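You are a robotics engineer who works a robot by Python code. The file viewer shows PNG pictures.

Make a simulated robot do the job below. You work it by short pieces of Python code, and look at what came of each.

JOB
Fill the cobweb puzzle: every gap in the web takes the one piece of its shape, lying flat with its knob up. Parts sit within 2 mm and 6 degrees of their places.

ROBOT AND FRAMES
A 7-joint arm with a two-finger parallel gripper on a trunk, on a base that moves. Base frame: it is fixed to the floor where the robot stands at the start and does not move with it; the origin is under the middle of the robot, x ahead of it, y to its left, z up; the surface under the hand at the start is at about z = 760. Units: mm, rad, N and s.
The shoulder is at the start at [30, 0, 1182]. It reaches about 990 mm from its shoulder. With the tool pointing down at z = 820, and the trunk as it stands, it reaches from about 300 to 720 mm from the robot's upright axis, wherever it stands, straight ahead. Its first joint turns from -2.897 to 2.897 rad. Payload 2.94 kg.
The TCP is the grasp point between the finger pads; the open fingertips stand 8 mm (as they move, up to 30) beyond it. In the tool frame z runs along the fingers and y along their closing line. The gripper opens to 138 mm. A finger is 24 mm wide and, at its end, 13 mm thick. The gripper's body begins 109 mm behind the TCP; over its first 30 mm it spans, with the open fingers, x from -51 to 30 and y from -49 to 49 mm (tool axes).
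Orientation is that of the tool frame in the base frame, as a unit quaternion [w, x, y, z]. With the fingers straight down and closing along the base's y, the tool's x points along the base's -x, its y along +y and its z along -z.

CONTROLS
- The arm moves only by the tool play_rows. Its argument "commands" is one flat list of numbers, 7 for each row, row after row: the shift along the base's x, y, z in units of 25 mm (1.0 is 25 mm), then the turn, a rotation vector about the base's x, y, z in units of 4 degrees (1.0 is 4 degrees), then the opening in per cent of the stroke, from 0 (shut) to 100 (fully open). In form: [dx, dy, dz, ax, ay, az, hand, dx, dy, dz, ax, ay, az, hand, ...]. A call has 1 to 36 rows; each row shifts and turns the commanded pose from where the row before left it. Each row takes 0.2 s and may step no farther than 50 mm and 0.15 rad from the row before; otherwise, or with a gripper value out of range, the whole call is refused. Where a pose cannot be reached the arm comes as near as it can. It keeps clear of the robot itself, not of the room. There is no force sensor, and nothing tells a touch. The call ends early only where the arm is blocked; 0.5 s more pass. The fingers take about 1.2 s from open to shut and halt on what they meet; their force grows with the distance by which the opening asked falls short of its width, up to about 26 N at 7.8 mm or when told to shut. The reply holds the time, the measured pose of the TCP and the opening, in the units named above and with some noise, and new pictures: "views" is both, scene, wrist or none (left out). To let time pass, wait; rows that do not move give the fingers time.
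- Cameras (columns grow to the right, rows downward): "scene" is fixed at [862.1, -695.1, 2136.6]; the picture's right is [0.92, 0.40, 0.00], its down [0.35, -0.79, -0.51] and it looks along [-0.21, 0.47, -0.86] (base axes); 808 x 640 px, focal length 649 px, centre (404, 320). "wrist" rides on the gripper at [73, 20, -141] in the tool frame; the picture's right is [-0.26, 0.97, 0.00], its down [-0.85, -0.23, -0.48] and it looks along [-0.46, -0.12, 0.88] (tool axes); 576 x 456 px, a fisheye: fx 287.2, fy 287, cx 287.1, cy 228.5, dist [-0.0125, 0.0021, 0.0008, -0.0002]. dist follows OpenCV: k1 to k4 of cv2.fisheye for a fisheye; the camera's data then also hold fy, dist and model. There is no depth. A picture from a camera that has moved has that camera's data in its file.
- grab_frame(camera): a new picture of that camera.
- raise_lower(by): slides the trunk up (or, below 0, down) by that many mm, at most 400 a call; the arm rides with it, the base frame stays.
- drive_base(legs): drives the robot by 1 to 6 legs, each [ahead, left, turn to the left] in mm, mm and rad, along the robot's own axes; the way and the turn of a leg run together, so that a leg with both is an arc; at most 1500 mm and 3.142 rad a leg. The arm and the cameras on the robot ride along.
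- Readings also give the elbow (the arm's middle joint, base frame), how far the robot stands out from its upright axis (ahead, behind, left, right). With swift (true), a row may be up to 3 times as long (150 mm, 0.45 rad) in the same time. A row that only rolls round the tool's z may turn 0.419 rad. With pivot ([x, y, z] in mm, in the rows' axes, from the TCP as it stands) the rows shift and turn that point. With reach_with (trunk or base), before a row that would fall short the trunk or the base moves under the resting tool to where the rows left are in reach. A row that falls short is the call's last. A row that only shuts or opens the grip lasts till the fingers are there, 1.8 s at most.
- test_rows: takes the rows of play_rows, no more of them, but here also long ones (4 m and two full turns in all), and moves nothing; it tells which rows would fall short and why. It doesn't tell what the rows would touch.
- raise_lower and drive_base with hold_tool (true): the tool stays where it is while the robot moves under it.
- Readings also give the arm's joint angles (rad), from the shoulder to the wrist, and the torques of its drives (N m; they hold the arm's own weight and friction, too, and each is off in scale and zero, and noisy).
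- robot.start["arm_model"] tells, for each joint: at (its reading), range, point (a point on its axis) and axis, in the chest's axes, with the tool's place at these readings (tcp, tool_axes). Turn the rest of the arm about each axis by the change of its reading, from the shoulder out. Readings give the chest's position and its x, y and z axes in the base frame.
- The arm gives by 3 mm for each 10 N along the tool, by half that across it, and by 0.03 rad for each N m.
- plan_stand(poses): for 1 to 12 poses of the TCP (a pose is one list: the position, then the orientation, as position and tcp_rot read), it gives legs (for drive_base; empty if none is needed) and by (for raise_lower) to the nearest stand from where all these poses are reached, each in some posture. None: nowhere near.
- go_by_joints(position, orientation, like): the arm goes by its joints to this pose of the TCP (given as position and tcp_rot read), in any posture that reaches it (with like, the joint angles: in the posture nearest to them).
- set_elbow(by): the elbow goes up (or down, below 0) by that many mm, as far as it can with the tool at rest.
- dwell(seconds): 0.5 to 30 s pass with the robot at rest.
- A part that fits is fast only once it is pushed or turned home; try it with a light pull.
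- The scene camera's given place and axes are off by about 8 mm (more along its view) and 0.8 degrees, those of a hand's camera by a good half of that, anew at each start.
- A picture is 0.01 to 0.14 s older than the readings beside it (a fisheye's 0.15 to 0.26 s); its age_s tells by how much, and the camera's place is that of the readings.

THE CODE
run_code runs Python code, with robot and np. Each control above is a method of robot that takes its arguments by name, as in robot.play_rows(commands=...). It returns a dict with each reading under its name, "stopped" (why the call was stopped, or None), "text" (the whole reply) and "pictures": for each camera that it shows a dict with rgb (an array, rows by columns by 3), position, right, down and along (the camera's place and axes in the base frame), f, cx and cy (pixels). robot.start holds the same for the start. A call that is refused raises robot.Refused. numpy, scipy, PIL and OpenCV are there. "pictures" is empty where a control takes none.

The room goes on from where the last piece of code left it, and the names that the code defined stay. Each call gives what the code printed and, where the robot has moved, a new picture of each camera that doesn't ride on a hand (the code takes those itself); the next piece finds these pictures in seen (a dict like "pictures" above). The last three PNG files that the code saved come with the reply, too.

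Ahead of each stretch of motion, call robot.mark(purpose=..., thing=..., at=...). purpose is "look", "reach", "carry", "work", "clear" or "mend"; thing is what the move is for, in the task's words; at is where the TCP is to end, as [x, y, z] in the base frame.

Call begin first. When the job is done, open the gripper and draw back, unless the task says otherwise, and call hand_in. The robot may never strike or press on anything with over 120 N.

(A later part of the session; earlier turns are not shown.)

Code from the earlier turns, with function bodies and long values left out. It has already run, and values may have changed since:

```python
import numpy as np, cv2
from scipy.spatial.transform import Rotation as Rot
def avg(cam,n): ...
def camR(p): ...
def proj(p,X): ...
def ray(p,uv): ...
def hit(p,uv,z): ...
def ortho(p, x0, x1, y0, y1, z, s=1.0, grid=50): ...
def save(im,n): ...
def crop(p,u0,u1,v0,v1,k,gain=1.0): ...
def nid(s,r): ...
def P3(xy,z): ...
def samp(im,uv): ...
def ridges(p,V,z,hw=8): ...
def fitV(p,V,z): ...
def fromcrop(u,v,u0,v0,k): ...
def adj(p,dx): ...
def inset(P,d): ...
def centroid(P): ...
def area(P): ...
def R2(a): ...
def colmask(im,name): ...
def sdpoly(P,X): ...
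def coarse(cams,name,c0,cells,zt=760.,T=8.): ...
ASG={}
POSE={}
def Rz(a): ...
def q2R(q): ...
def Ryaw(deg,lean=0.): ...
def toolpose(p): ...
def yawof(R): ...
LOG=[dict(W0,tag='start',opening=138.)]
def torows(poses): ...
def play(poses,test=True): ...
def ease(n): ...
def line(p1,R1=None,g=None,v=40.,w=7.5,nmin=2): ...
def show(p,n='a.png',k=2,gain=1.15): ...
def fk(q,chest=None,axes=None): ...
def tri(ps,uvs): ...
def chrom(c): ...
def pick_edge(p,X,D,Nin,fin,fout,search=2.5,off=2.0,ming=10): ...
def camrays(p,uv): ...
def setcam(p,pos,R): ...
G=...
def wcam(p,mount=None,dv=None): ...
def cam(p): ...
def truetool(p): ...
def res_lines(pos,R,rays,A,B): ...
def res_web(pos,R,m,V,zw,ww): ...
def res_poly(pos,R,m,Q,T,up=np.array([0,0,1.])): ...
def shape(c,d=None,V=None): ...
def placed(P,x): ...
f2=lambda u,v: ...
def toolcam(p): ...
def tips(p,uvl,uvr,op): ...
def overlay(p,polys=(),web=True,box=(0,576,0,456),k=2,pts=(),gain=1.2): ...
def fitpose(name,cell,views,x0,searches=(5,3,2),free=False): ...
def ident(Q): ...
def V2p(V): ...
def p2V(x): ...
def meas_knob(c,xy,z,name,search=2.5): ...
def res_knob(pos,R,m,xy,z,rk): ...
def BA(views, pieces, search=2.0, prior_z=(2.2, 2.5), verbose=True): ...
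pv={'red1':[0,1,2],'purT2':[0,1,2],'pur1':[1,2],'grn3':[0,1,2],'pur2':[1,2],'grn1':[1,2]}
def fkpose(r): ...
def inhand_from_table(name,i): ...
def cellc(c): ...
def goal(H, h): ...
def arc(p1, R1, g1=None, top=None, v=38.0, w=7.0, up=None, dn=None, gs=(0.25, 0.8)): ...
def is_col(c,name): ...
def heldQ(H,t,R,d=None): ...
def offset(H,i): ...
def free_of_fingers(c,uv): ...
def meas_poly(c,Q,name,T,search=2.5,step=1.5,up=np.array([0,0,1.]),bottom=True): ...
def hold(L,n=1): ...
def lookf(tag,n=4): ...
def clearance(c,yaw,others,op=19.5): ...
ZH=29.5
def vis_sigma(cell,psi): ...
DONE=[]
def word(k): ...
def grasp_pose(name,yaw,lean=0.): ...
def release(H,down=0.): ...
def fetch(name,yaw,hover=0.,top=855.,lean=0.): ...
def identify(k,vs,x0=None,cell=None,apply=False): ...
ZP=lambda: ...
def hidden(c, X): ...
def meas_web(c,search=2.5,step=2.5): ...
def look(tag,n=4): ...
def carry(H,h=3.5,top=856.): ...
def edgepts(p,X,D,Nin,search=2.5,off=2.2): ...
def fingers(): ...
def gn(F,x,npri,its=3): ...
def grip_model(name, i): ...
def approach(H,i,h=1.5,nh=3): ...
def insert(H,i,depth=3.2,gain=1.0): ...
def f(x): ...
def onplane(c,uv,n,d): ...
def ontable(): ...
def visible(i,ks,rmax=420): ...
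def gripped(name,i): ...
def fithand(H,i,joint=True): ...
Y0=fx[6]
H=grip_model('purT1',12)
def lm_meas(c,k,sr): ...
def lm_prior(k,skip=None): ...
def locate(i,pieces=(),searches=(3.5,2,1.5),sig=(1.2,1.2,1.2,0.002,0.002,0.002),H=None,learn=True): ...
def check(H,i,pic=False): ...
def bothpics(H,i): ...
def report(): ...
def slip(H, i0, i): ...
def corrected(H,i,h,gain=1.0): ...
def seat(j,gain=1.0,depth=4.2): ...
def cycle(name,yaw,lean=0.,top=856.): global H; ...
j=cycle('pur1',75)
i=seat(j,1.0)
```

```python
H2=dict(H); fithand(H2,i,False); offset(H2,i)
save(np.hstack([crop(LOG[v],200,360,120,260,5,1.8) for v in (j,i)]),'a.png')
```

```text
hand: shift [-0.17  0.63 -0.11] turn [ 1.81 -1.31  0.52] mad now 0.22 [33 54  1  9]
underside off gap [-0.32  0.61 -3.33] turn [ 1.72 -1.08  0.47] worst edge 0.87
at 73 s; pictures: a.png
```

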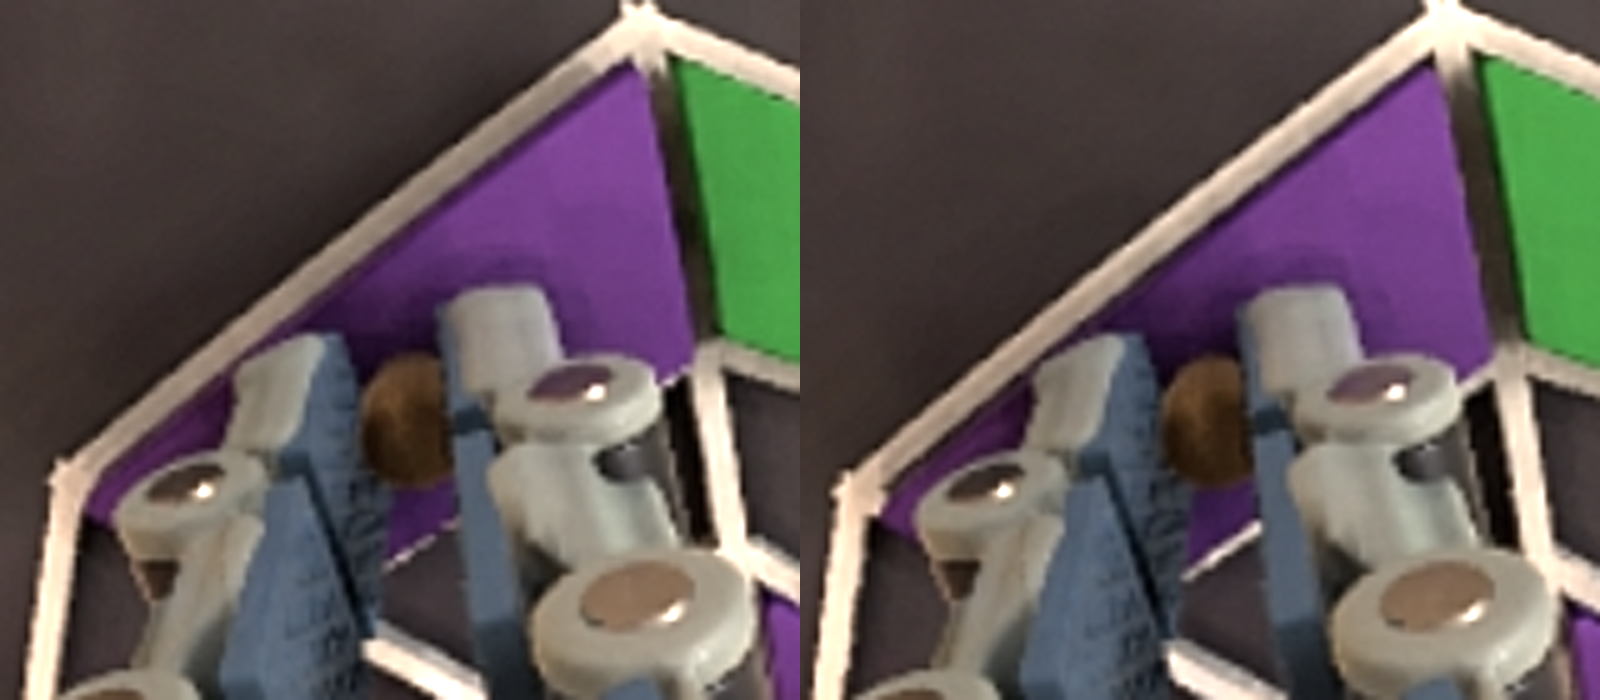

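```python
print(clearance((4,1),150,[ASG[k] for k in DONE]+[(4,2)]))
j=cycle('yel1',22); report()
```

```text
16.89635213209221
underside off gap [-0.36 -0.09 -3.18] turn [-0.08  0.19  0.28] worst edge 0.44
rows 2 clock 73.2 pos [519.7, 156.8, 813.1] open 12.8 q [0.122, 1.045, 0.597, 1.682, -0.86, 0.705, -1.307] stopped None
rows 1 clock 73.9 pos [517.6, 157.7, 812.8] open 19.7 q [0.122, 1.044, 0.597, 1.689, -0.862, 0.695, -1.302] stopped None
rows 29 clock 80.2 pos [244.4, 632.1, 800.7] open 12.5 q [-1.147, 1.328, 0.237, 0.848, -0.278, 0.988, 0.981] stopped None
24 grip yel1 tool [242.81 631.38 801.27] -cmd [-0.89 -0.48 -0.25] rot-cmd [ 0.04 -0.12 -0.24] read-cmd [ 0.7  0.2 -0.8] open 12.5
view 24 web pts 239 mad 0.12 lm pts 0 mad None dv [ 0.45 -0.12  0.02] [0.03 0.07 0.01] true-cmd [-0.44 -0.6  -0.23] [ 0.07 -0.05 -0.23]
in hand [-0.52  0.44 29.27] moved [-0.54 -0.73] 0.09 mad 0.15 [ 9 57  9  1]
rows 31 clock 86.5 pos [491.0, 177.9, 820.0] open 12.5 q [0.126, 1.023, 0.654, 1.77, -0.944, 0.698, -1.546] stopped None
25 over yel1 tool [490.47 179.24 821.23] -cmd [-0.44  2.19  0.21] rot-cmd [ 0.02 -0.08 -0.19] read-cmd [ 0.1  0.8 -1. ] open 12.5
view 25 web pts 426 mad 0.17 lm pts 513 mad 0.37 dv [ 1.5  -1.23 -0.73] [-0.03  0.01 -0.05] true-cmd [ 1.06  0.96 -0.52] [-0.01 -0.07 -0.24]
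hand: shift [ 0.02 -0.06 -0.  ] turn [ 0.04  0.06 -0.2 ] mad now 0.2 [10 24  9]
underside off gap [1.12 0.9  2.97] turn [ 0.04 -0.01 -0.44] worst edge 1.15
red1 [0.21 0.4 ] -0.06 | purT2 [-0.07 -0.3 ] -0.12 | purT1 [ 0.02 -0.24] 0.27 | or1 [ 0.18 -0.09] -0.09 | grn3 [ 0.14 -0.26] -0.02 | pur1 [-0.1   0.19] 0.12 |
at 87 s; pictures: scene, b.png, a.png, c.png
```

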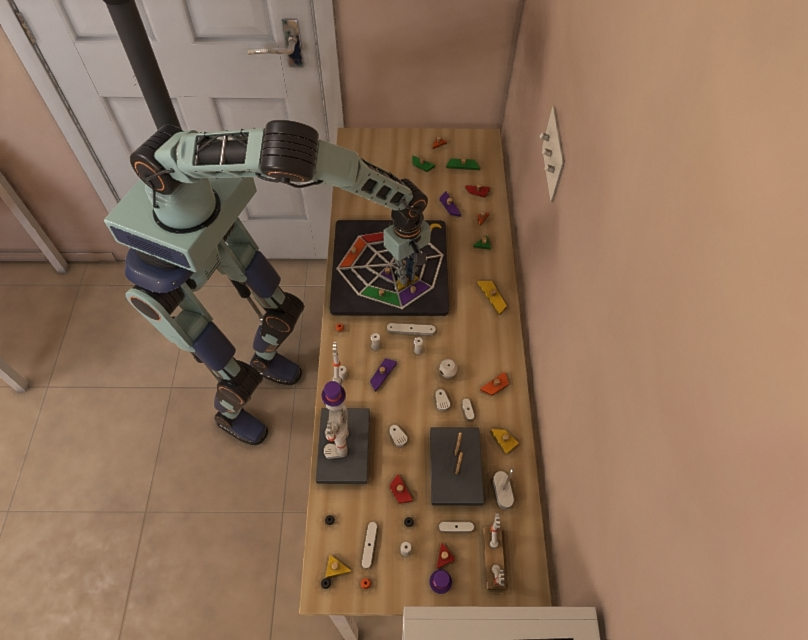

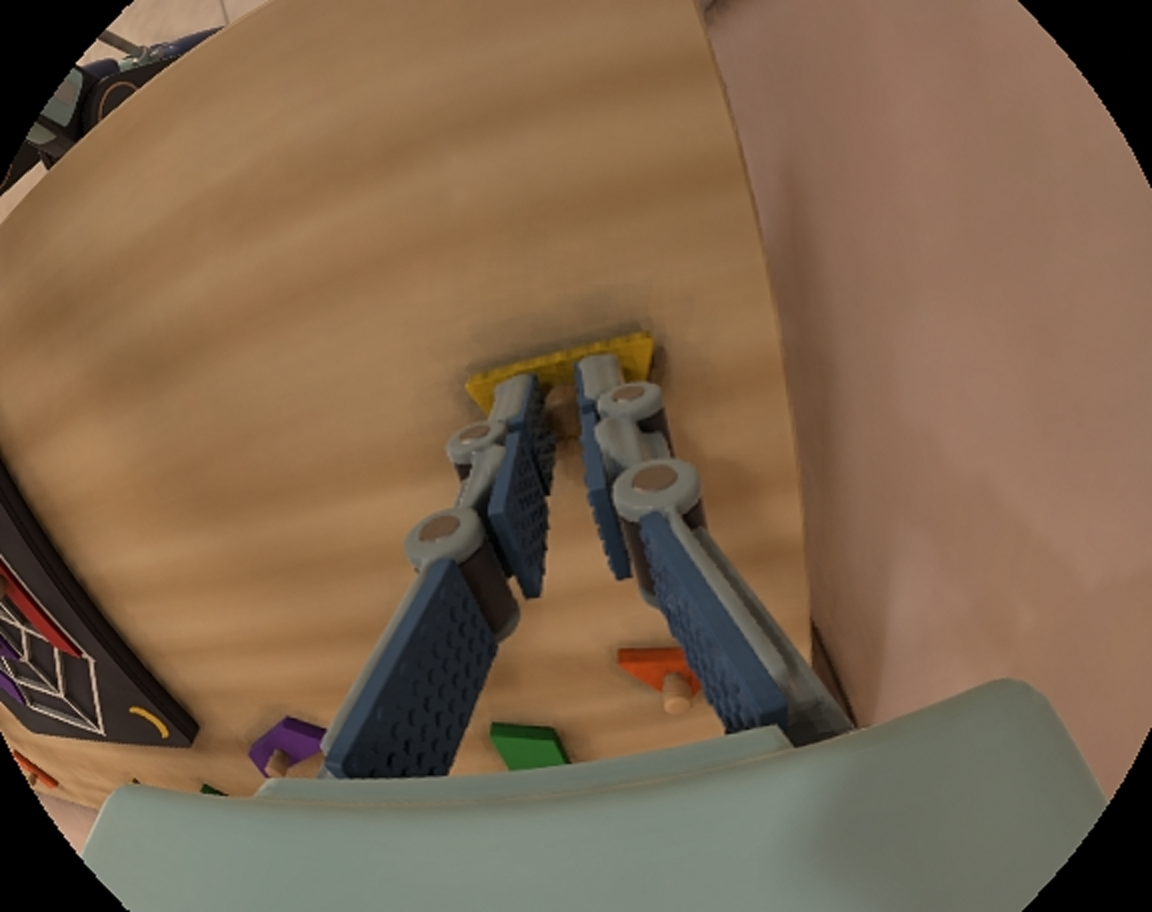

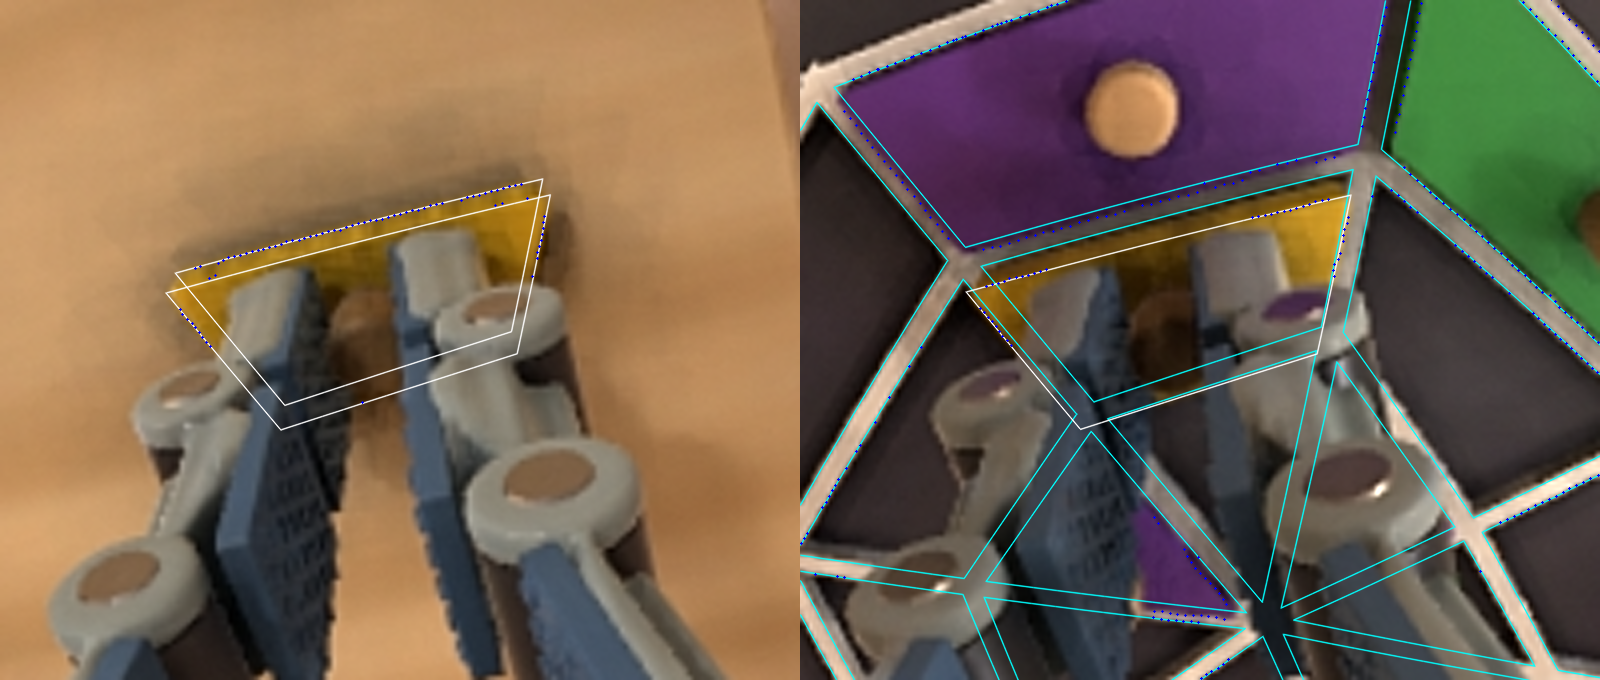

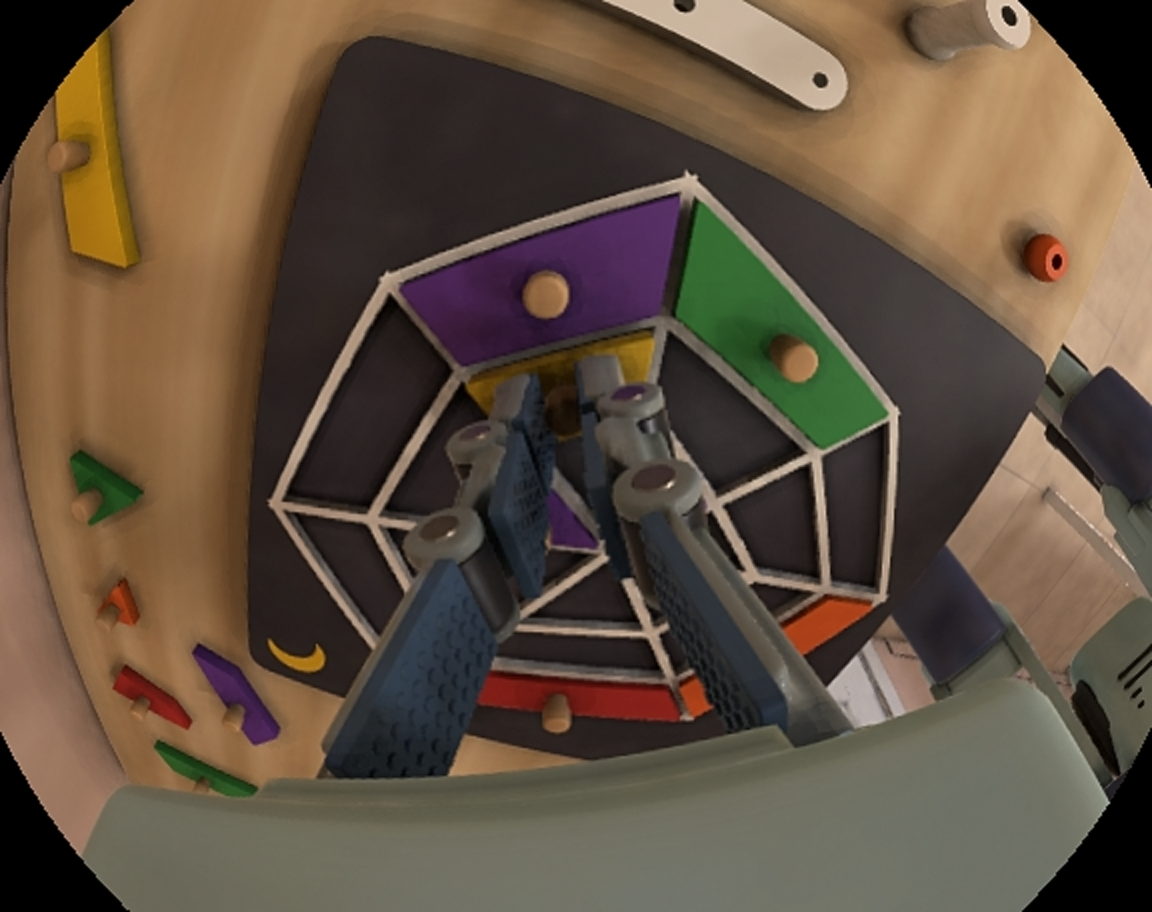

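```python
def fit6(k,views,searches=(4,2.5,1.5),pic=None):
    P=P3(shape(ASG[k]),0.); c0=np.r_[cellc(ASG[k]),ZP()]; x=np.zeros(6); cs=[cam(LOG[v]) for v in views]
    def geo(x):
        R=Rot.from_rotvec(x[3:]).as_matrix(); return c0+x[:3]+P@R.T,c0+x[:3]+R[:,2]*16
    for sr in searches:
        Q,kc=geo(x); ms=[];mk=[]
        for c in cs:
            m=meas_poly(c,Q,k,4.,sr,1.5,bottom=False)
            if len(m['k']): ok=~hidden(c,hit(c,m['uv'],ZP())); m={a:v[ok] for a,v in m.items()}
            ms.append(m); q=meas_knob(c,kc[:2],kc[2],k,sr); ok=free_of_fingers(c,q['uv']); mk.append({a:v[ok] for a,v in q.items()})
        def F(x):
            Q,kc=geo(x); return np.concatenate([res_poly(c['position'],camR(c),m,Q,4.)/0.9 for c,m in zip(cs,ms)]+[res_knob(c['position'],camR(c),m,kc[:2],kc[2],G['rk'])/0.4 for c,m in zip(cs,mk)]+[x/[3,3,4,0.15,0.15,0.1]])
        x,f0=gn(F,x,6)
    Q,kc=geo(x); print(k,ASG[k],'shift',x[:3].round(2),'turn',np.degrees(x[3:]).round(1),'corner heights',(Q[:,2]-ZP()).round(1),'knob off',(kc-c0-[0,0,16]).round(1),'pts',sum(len(m['k']) for m in ms),sum(len(m['uv']) for m in mk))
    return x,Q,ms,mk
x,Q,ms,mk=fit6('pur1',[25]); fit6('grn3',[22,25]); fit6('purT2',[13,14,22]); fit6('red1',[9,13,16]); fit6('or1',[19,22]); fit6('purT1',[19,22,25])
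Q0=P3(placed(shape(ASG['pur1']),np.r_[cellc(ASG['pur1']),0]),ZP())
save(np.vstack([overlay(LOG[25],[Q0],web=False,box=(185,365,85,200),k=7,pts=[ms[0]['uv'],mk[0]['uv']],gain=1.7)]),'a.png')
```

```text
pur1 (4, 2) shift [-0.64  0.56 -0.39] turn [ 0.9  0.1 -0.2] corner heights [-0.6 -1.1  0.   0.2] knob off [-0.6  0.3 -0.4] pts 139 10
grn3 (3, 2) shift [ 0.44 -0.29  0.37] turn [ 1.  -0.3 -0.1] corner heights [ 0.4 -0.2  0.4  0.9] knob off [ 0.4 -0.6  0.4] pts 310 41
purT2 (3, 0) shift [-0.36 -1.07  3.63] turn [-1.3 -0.2  0.4] corner heights [3.  3.8 4.1] knob off [-0.4 -0.7  3.6] pts 158 16
red1 (0, 2) shift [ 0.91  1.15 -0.44] turn [-0.4 -0.3 -0.1] corner heights [-0.3 -0.5 -0.6 -0.4] knob off [ 0.8  1.3 -0.4] pts 473 20
or1 (1, 2) shift [ 0.64 -0.34  0.33] turn [ 0.4  0.  -0.8] corner heights [ 0.6  0.7 -0.1  0. ] knob off [ 0.6 -0.4  0.3] pts 197 0
purT1 (5, 0) shift [-0.18 -0.77 -0.96] turn [2.7 5.1 1.8] corner heights [ 1.2 -3.3 -0.8] knob off [ 1.3 -1.5 -1. ] pts 71 0
at 87 s; pictures: a.png
```

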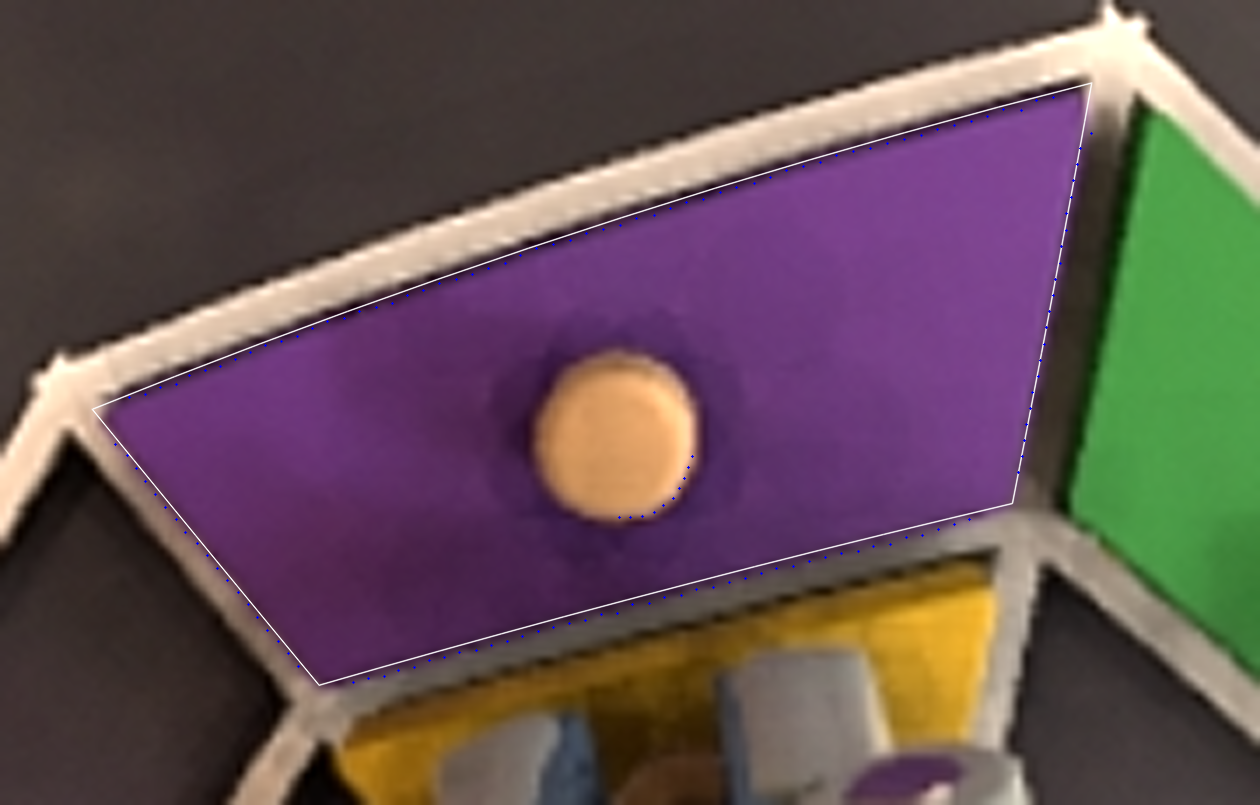

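```python
def cellpic(k,v,half=40,z=6,gain=1.7):
    c=cam(LOG[v]); cc=np.r_[cellc(ASG[k]),ZP()]; Q0=P3(placed(shape(ASG[k]),np.r_[cc[:2],0]),ZP()); u=np.round(proj(c,cc)).astype(int); u=np.clip(u,half,[576-half,456-half])
    a=np.linspace(0,2*np.pi,14,endpoint=False); K=cc+np.stack([6*np.cos(a),6*np.sin(a),16+0*a],1)
    return overlay(LOG[v],[Q0,K],web=False,box=(u[0]-half,u[0]+half,u[1]-half,u[1]+half),k=z,gain=gain)
save(np.vstack([np.hstack([cellpic('purT2',v) for v in (13,22,16)]),np.hstack([cellpic('purT2',19),cellpic('purT1',22),cellpic('purT1',25)])]),'a.png')
```

```text
at 87 s; pictures: a.png
```

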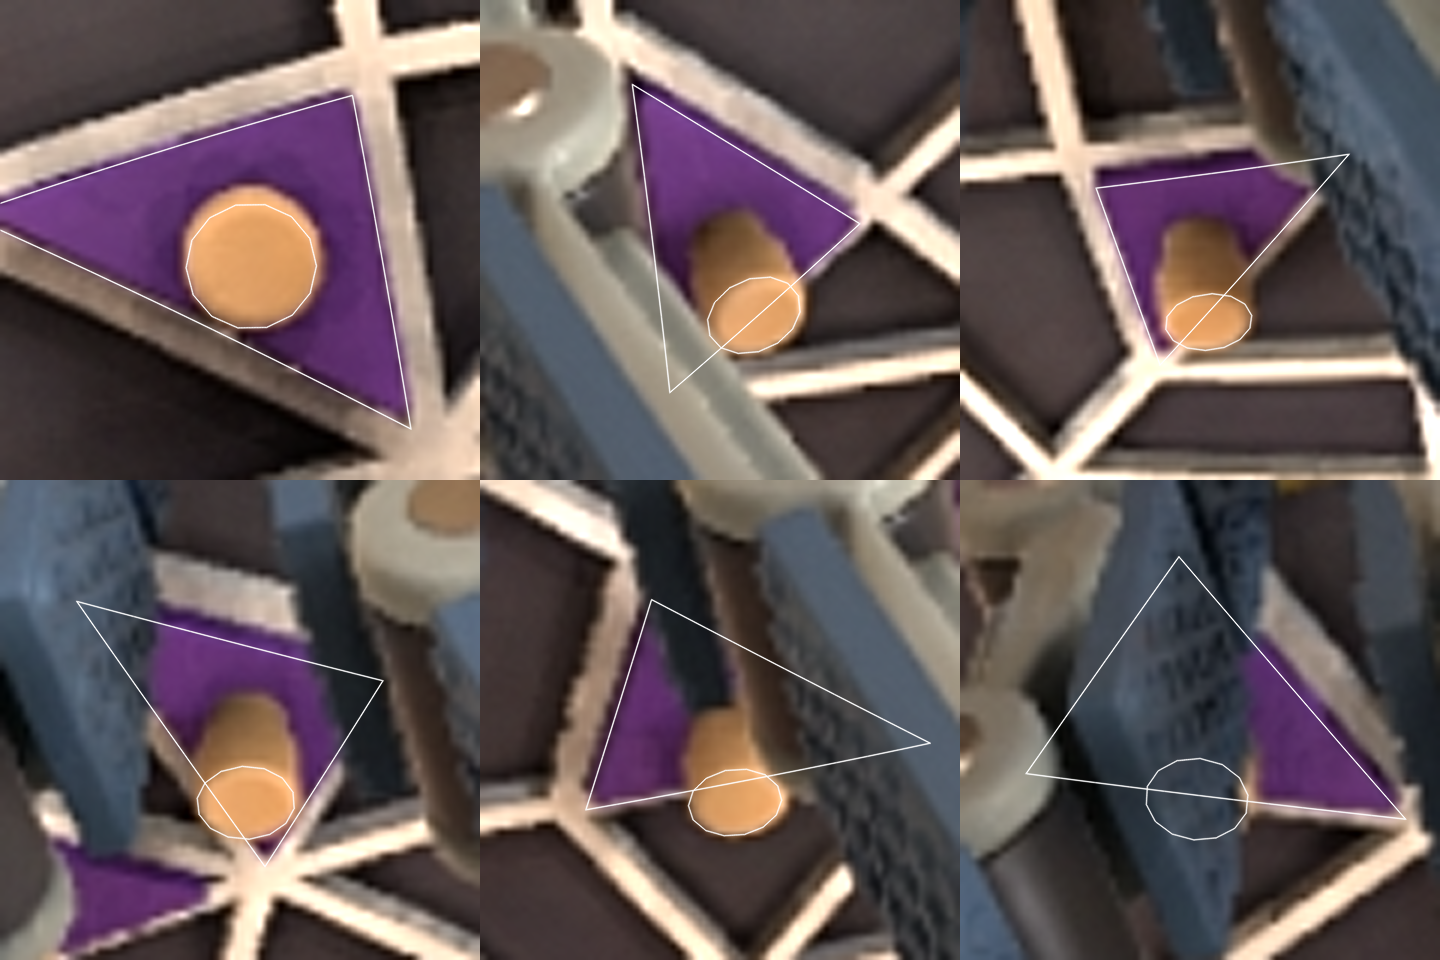

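```python
i=seat(j,0.95)
```

```text
rows 6 clock 87.8 pos [489.8, 175.3, 813.1] open 12.5 q [0.12, 1.033, 0.644, 1.772, -0.956, 0.684, -1.546] stopped None
26 in yel1 tool [491.46 177.97 812.56] -cmd [ 1.61  1.76 -1.28] rot-cmd [ 0.03 -0.14 -0.13] read-cmd [-0.  -0.9 -0.7] open 12.5
view 26 web pts 474 mad 0.16 lm pts 513 mad 0.3 dv [-0.93 -1.23  0.4 ] [0.01 0.15 0.04] true-cmd [ 0.68  0.52 -0.88] [ 0.04  0.01 -0.08]
hand: shift [ 0.07 -0.02 -0.01] turn [ 0.05  0.07 -0.14] mad now 0.26 [11 30  9]
underside off gap [-0.33 -0.32 -4.57] turn [0.07 0.09 0.09] worst edge 0.46
[-0.22, -14.4, 4.75, -4.3, 0.03, -0.07, 0.04] [-0.52, -14.12, 4.84, -4.79, 0.2, 0.19, -0.01]
at 88 s; pictures: scene, a.png
```

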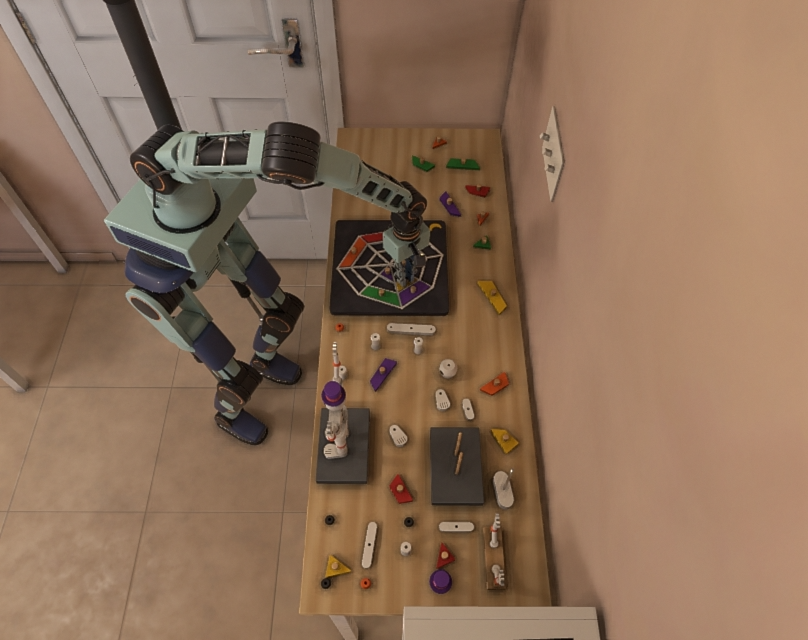

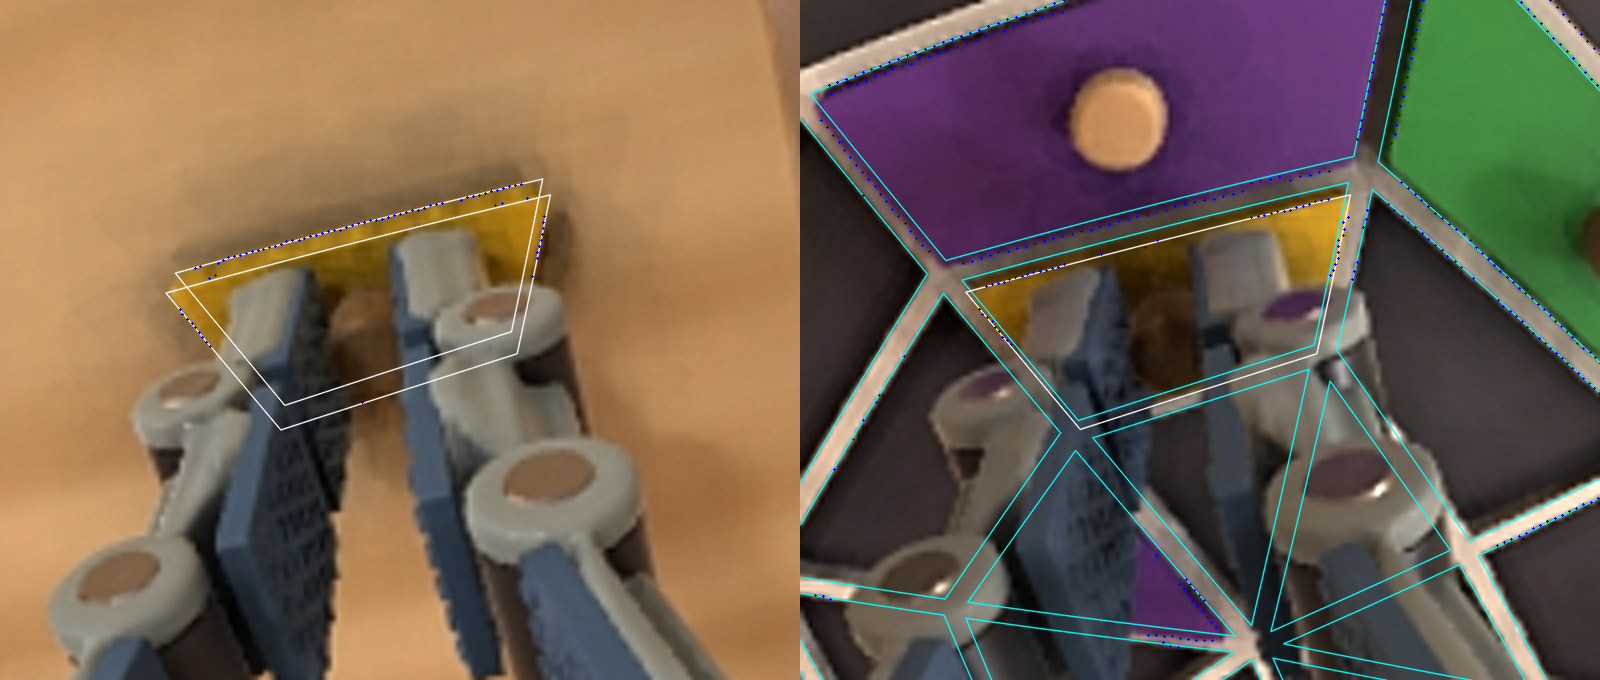

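```python
def grasp_pose(name,yaw,lean=0.):
    R=Ryaw(yaw,lean); return np.r_[POSE[name][:2],G['zp']+10]-R@np.array([-0.4,Y0,ZH-10+(12*abs(np.sin(np.radians(lean))) if lean else 0)]),R
pv['yel2']+=[15,19,22]
x,so,ms=fitpose('yel2',ASG['yel2'],[9,13,19,22],POSE['yel2'],(2,1.5)); print(x,POSE['yel2']); POSE['yel2']=x
j=cycle('yel2',45,lean=-7)
```

```text
[707.39925046 237.66049074   2.90406142] [707.56574356 237.64402635   2.90417034]
underside off gap [-0.33 -0.32 -4.57] turn [0.07 0.09 0.09] worst edge 0.46
rows 1 clock 88.6 pos [489.9, 175.3, 813.1] open 19.1 q [0.12, 1.033, 0.644, 1.772, -0.956, 0.684, -1.546] stopped None
rows 27 clock 94.8 pos [707.3, 233.4, 801.3] open 13.3 q [-0.178, 1.443, 0.435, 0.642, -0.436, 1.002, -0.337] stopped None
27 grip yel2 tool [708.52 234.77 803.25] -cmd [ 2.82 -0.41  0.48] rot-cmd [ 0.04 -0.08 -0.46] read-cmd [ 1.6 -1.8 -1.5] open 13.3
view 27 web pts 45 mad 0.1 lm pts 0 mad None dv [-1.16 -0.16 -0.49] [0.01 0.05 0.02] true-cmd [ 1.66 -0.57 -0.01] [ 0.06 -0.02 -0.43]
in hand [ 1.44  0.58 30.8 ] moved [ 1.21 -0.97] 0.11 mad 0.23 [ 32 180  18   4]
rows 18 clock 98.9 pos [588.6, 274.4, 854.6] open 13.3 q [-0.503, 1.04, 0.005, 1.262, -0.169, 0.806, 1.365] stopped None
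rows 19 clock 102.8 pos [483.9, 310.5, 821.6] open 13.3 q [-0.784, 1.052, -0.25, 1.403, 0.236, 0.829, 2.604] stopped None
28 over yel2 tool [482.67 311.58 821.92] -cmd [-0.32 -0.32 -0.57] rot-cmd [ 0.09 -0.06 -0.13] read-cmd [ 0.9 -1.4 -0.9] open 13.3
view 28 web pts 464 mad 0.14 lm pts 198 mad 0.23 dv [-0.23 -1.02  0.  ] [-0.03  0.02  0.03] true-cmd [-0.55 -1.34 -0.57] [ 0.06 -0.04 -0.1 ]
hand: shift [-0.05 -0.13  0.03] turn [-0.04  0.08  0.  ] mad now 0.3 [31 79 18  4]
underside off gap [-0.59 -1.43  2.96] turn [ 0.02  0.04 -0.1 ] worst edge 1.6
at 103 s; pictures: scene, b.png, a.png, c.png
```

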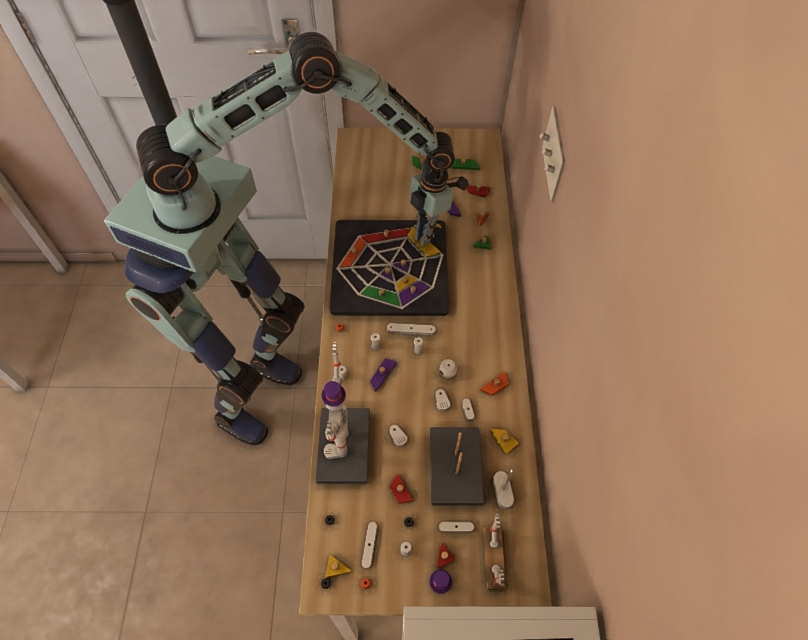

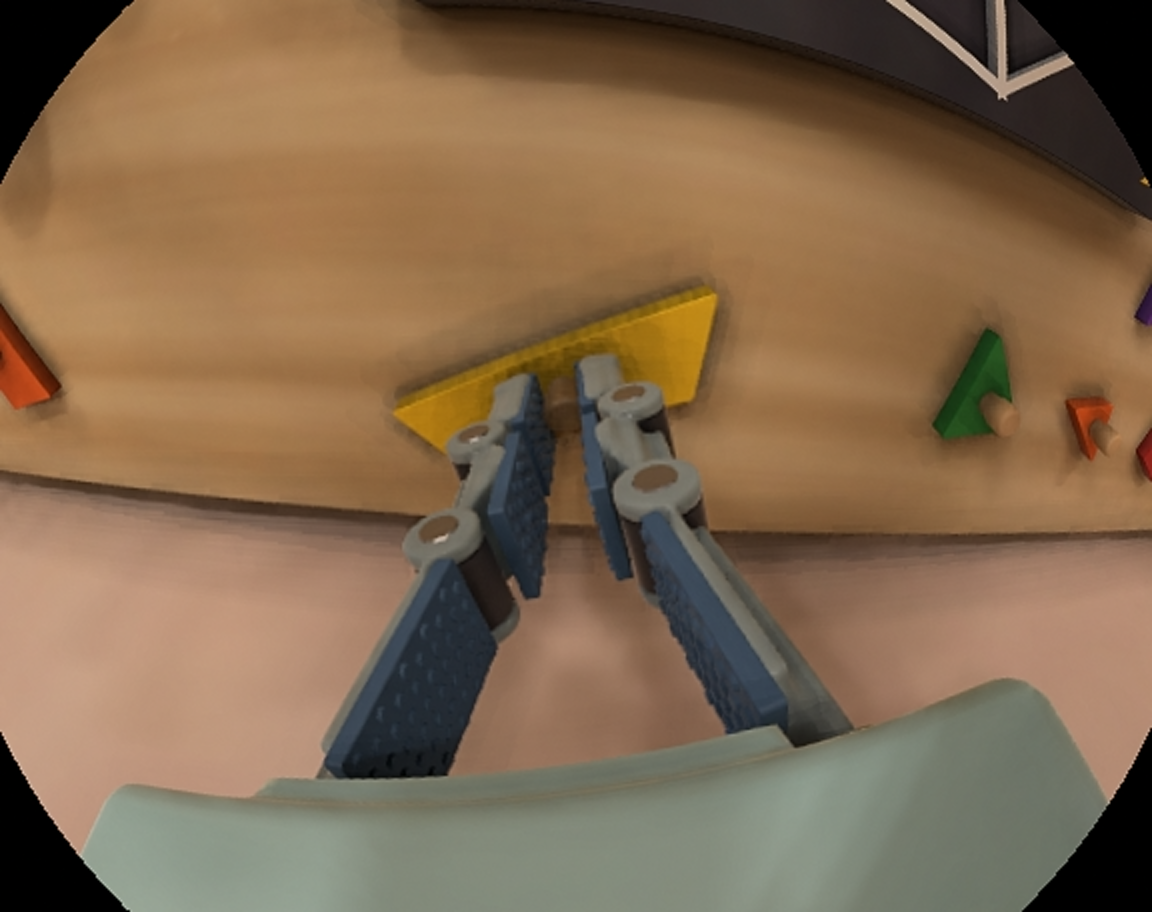

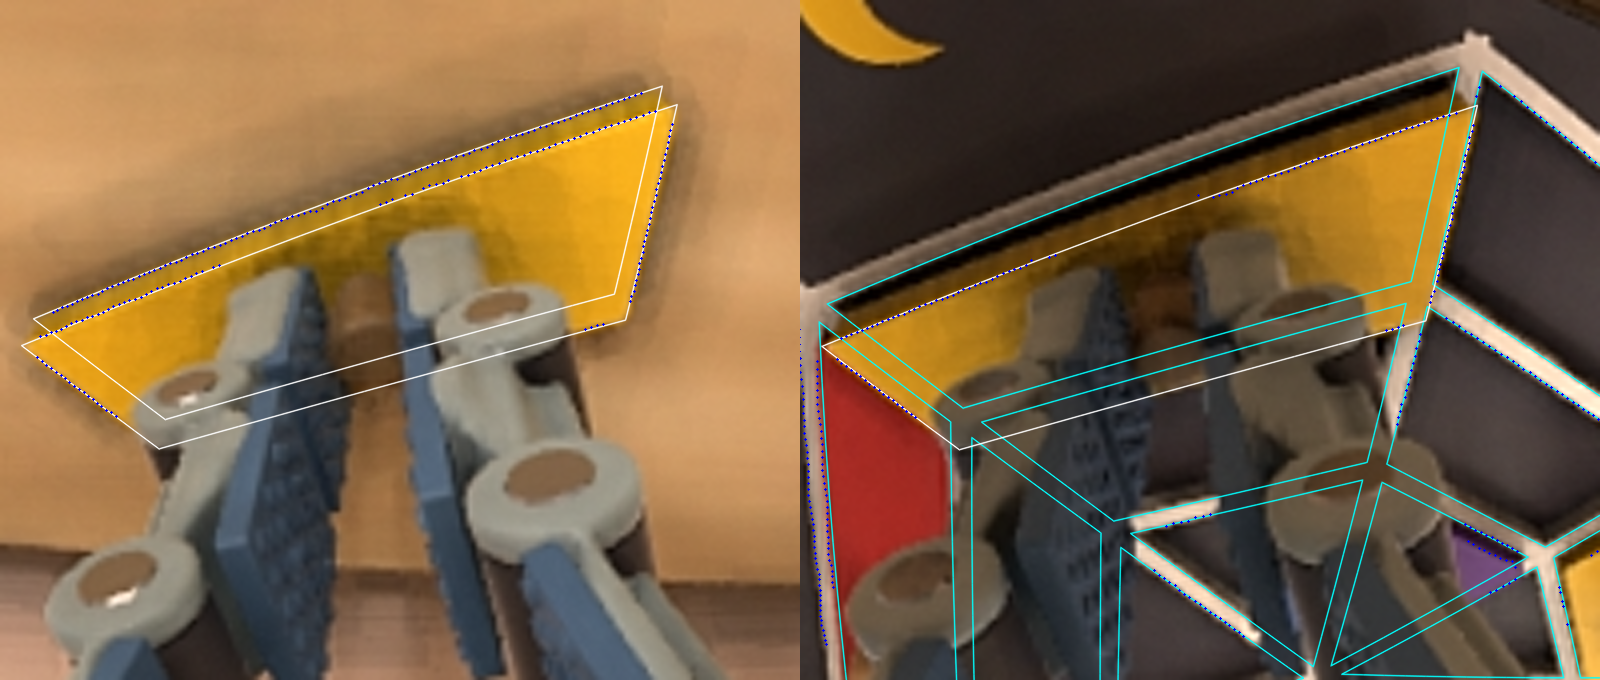

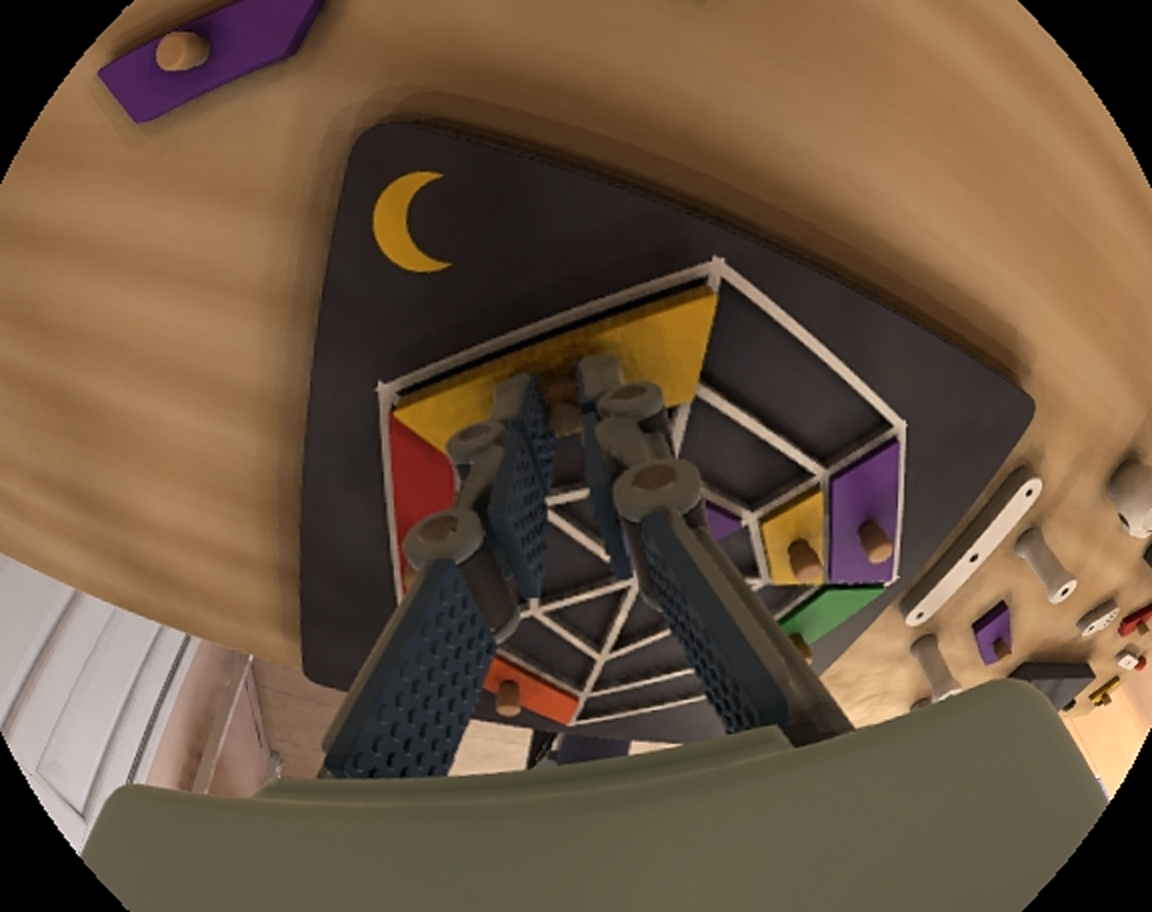

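```python
def carry(H,h=3.7,top=856.):
    tp,tR=goal(H,h); robot.mark(purpose='carry',thing=word(H['name'])+' to its gap in the web',at=goal(H,-5)[0].round(1).tolist())
    L=hold(arc(tp,tR,top=top,w=7.6),3)
    if len(L)>36: play(L[:36]); play(L[36:],False)
    else: play(L)
    return lookf('over '+H['name'])
i=seat(j,1.0)
```

```text
rows 6 clock 104.1 pos [484.2, 311.5, 813.9] open 13.3 q [-0.784, 1.073, -0.248, 1.388, 0.237, 0.824, 2.606] stopped None
29 in yel2 tool [483.02 312.65 815.11] -cmd [-0.55 -0.68 -0.23] rot-cmd [ 0.05 -0.01 -0.08] read-cmd [ 0.6 -1.8 -1.4] open 13.3
view 29 web pts 484 mad 0.14 lm pts 192 mad 0.23 dv [ 0.42 -0.59 -0.73] [-0.    0.03  0.02] true-cmd [-0.13 -1.27 -0.96] [ 0.05  0.01 -0.06]
hand: shift [-0.03 -0.11  0.06] turn [-0.11  0.11  0.03] mad now 0.28 [32 84 18  3]
underside off gap [ 0.4   0.06 -4.56] turn [-0.08  0.1   0.01] worst edge 0.25
[-0.94, -17.05, -2.13, -7.24, 0.03, 0.11, 0.06] [-0.29, -16.75, -2.09, -7.37, -0.02, 0.35, 0.0]
at 104 s; pictures: scene, a.png
```

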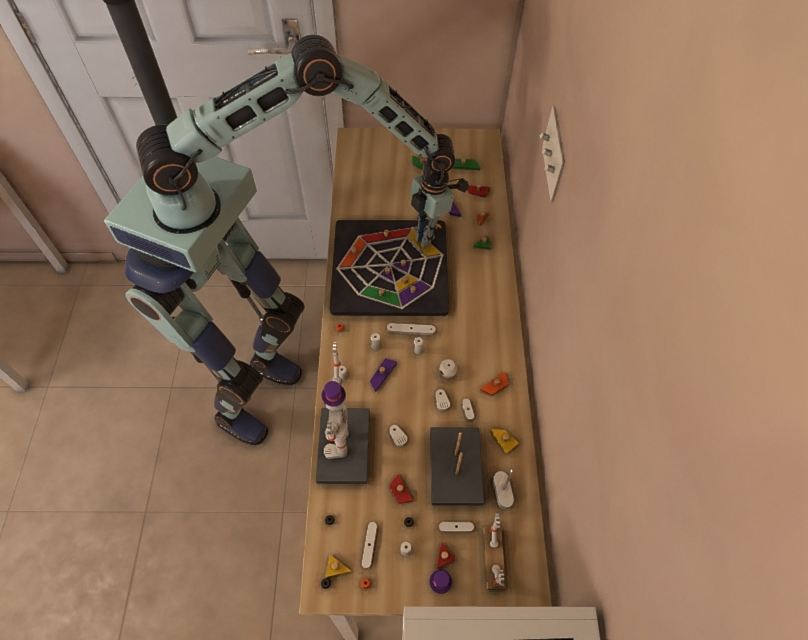

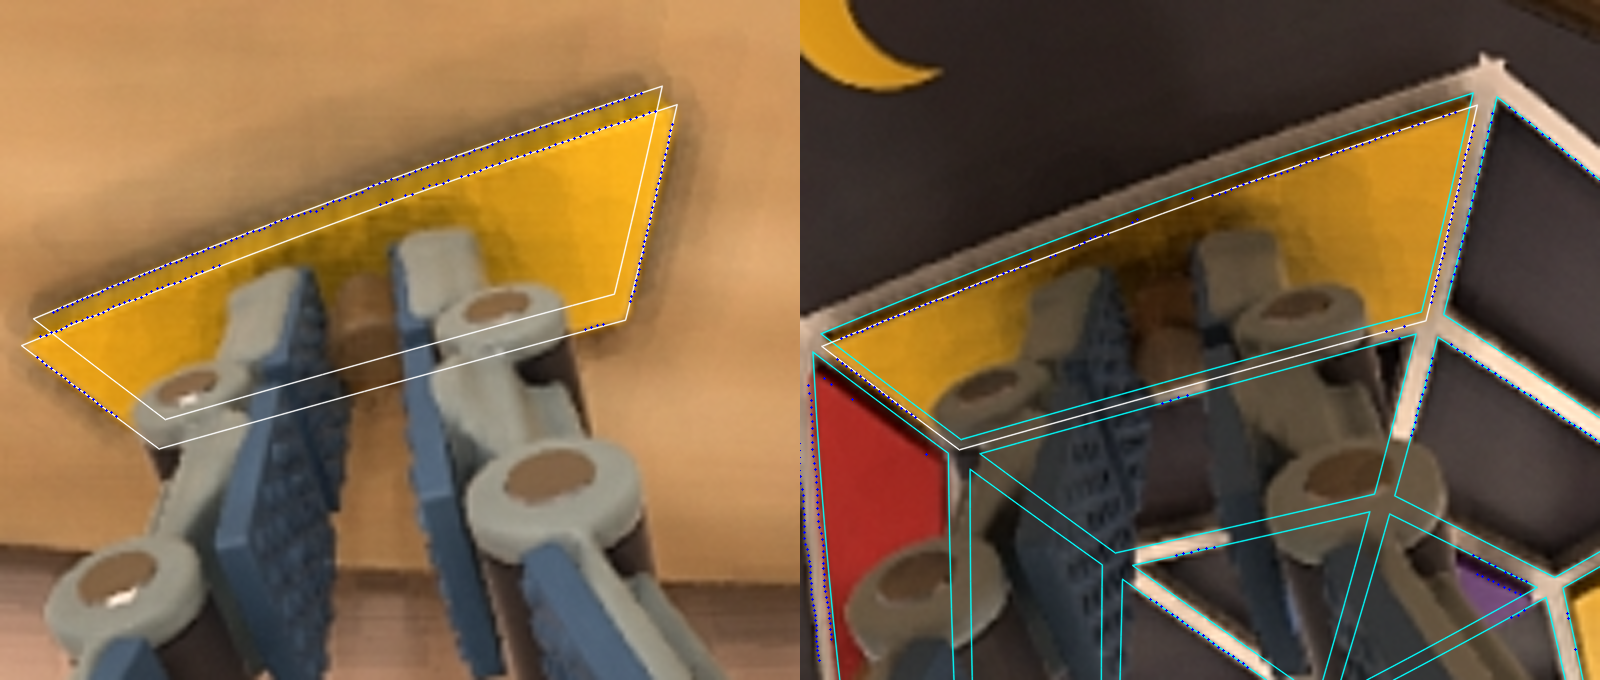

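```python
j=cycle('pur2',-111)
```

```text
underside off gap [ 0.4   0.06 -4.56] turn [-0.08  0.1   0.01] worst edge 0.25
rows 1 clock 104.7 pos [484.3, 311.6, 814.0] open 19.5 q [-0.784, 1.073, -0.25, 1.388, 0.237, 0.824, 2.606] stopped None
rows 15 clock 108.3 pos [493.8, 477.1, 800.7] open 12.9 q [-0.885, 1.318, -0.204, 0.864, 0.241, 0.977, 2.641] stopped None
30 grip pur2 tool [492.92 478.33 800.3 ] -cmd [-0.09 -1.26 -1.22] rot-cmd [ 0.18 -0.01 -0.26] read-cmd [ 0.8 -2.5 -0.8] open 12.9
view 30 web pts 38 mad 0.25 lm pts 0 mad None dv [-0.94 -0.48  0.39] [ 0.   -0.15 -0.14] true-cmd [-1.03 -1.74 -0.83] [ 0.19 -0.16 -0.41]
in hand [ 0.72  0.49 28.68] moved [-0.6  -0.58] 0.2 mad 0.26 [21 69 26]
rows 21 clock 112.6 pos [398.4, 267.8, 820.1] open 12.9 q [-0.548, 0.833, 0.098, 1.911, -0.169, 0.41, 1.346] stopped None
31 over pur2 tool [397.4  268.62 820.76] -cmd [-0.06 -1.16  0.14] rot-cmd [-0.16  0.32 -0.16] read-cmd [ 0.9 -2.  -0.5] open 12.9
view 31 web pts 323 mad 0.11 lm pts 745 mad 0.28 dv [-0.59 -0.13 -0.74] [ 0.11 -0.09 -0.01] true-cmd [-0.65 -1.29 -0.61] [-0.06  0.23 -0.17]
hand: shift [-0.02 -0.05 -0.21] turn [ 0.03  0.13 -0.02] mad now 0.29 [21 65 26]
underside off gap [-0.84 -1.37  2.88] turn [-0.02  0.35 -0.19] worst edge 1.59
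at 113 s; pictures: scene, b.png, a.png, c.png
```

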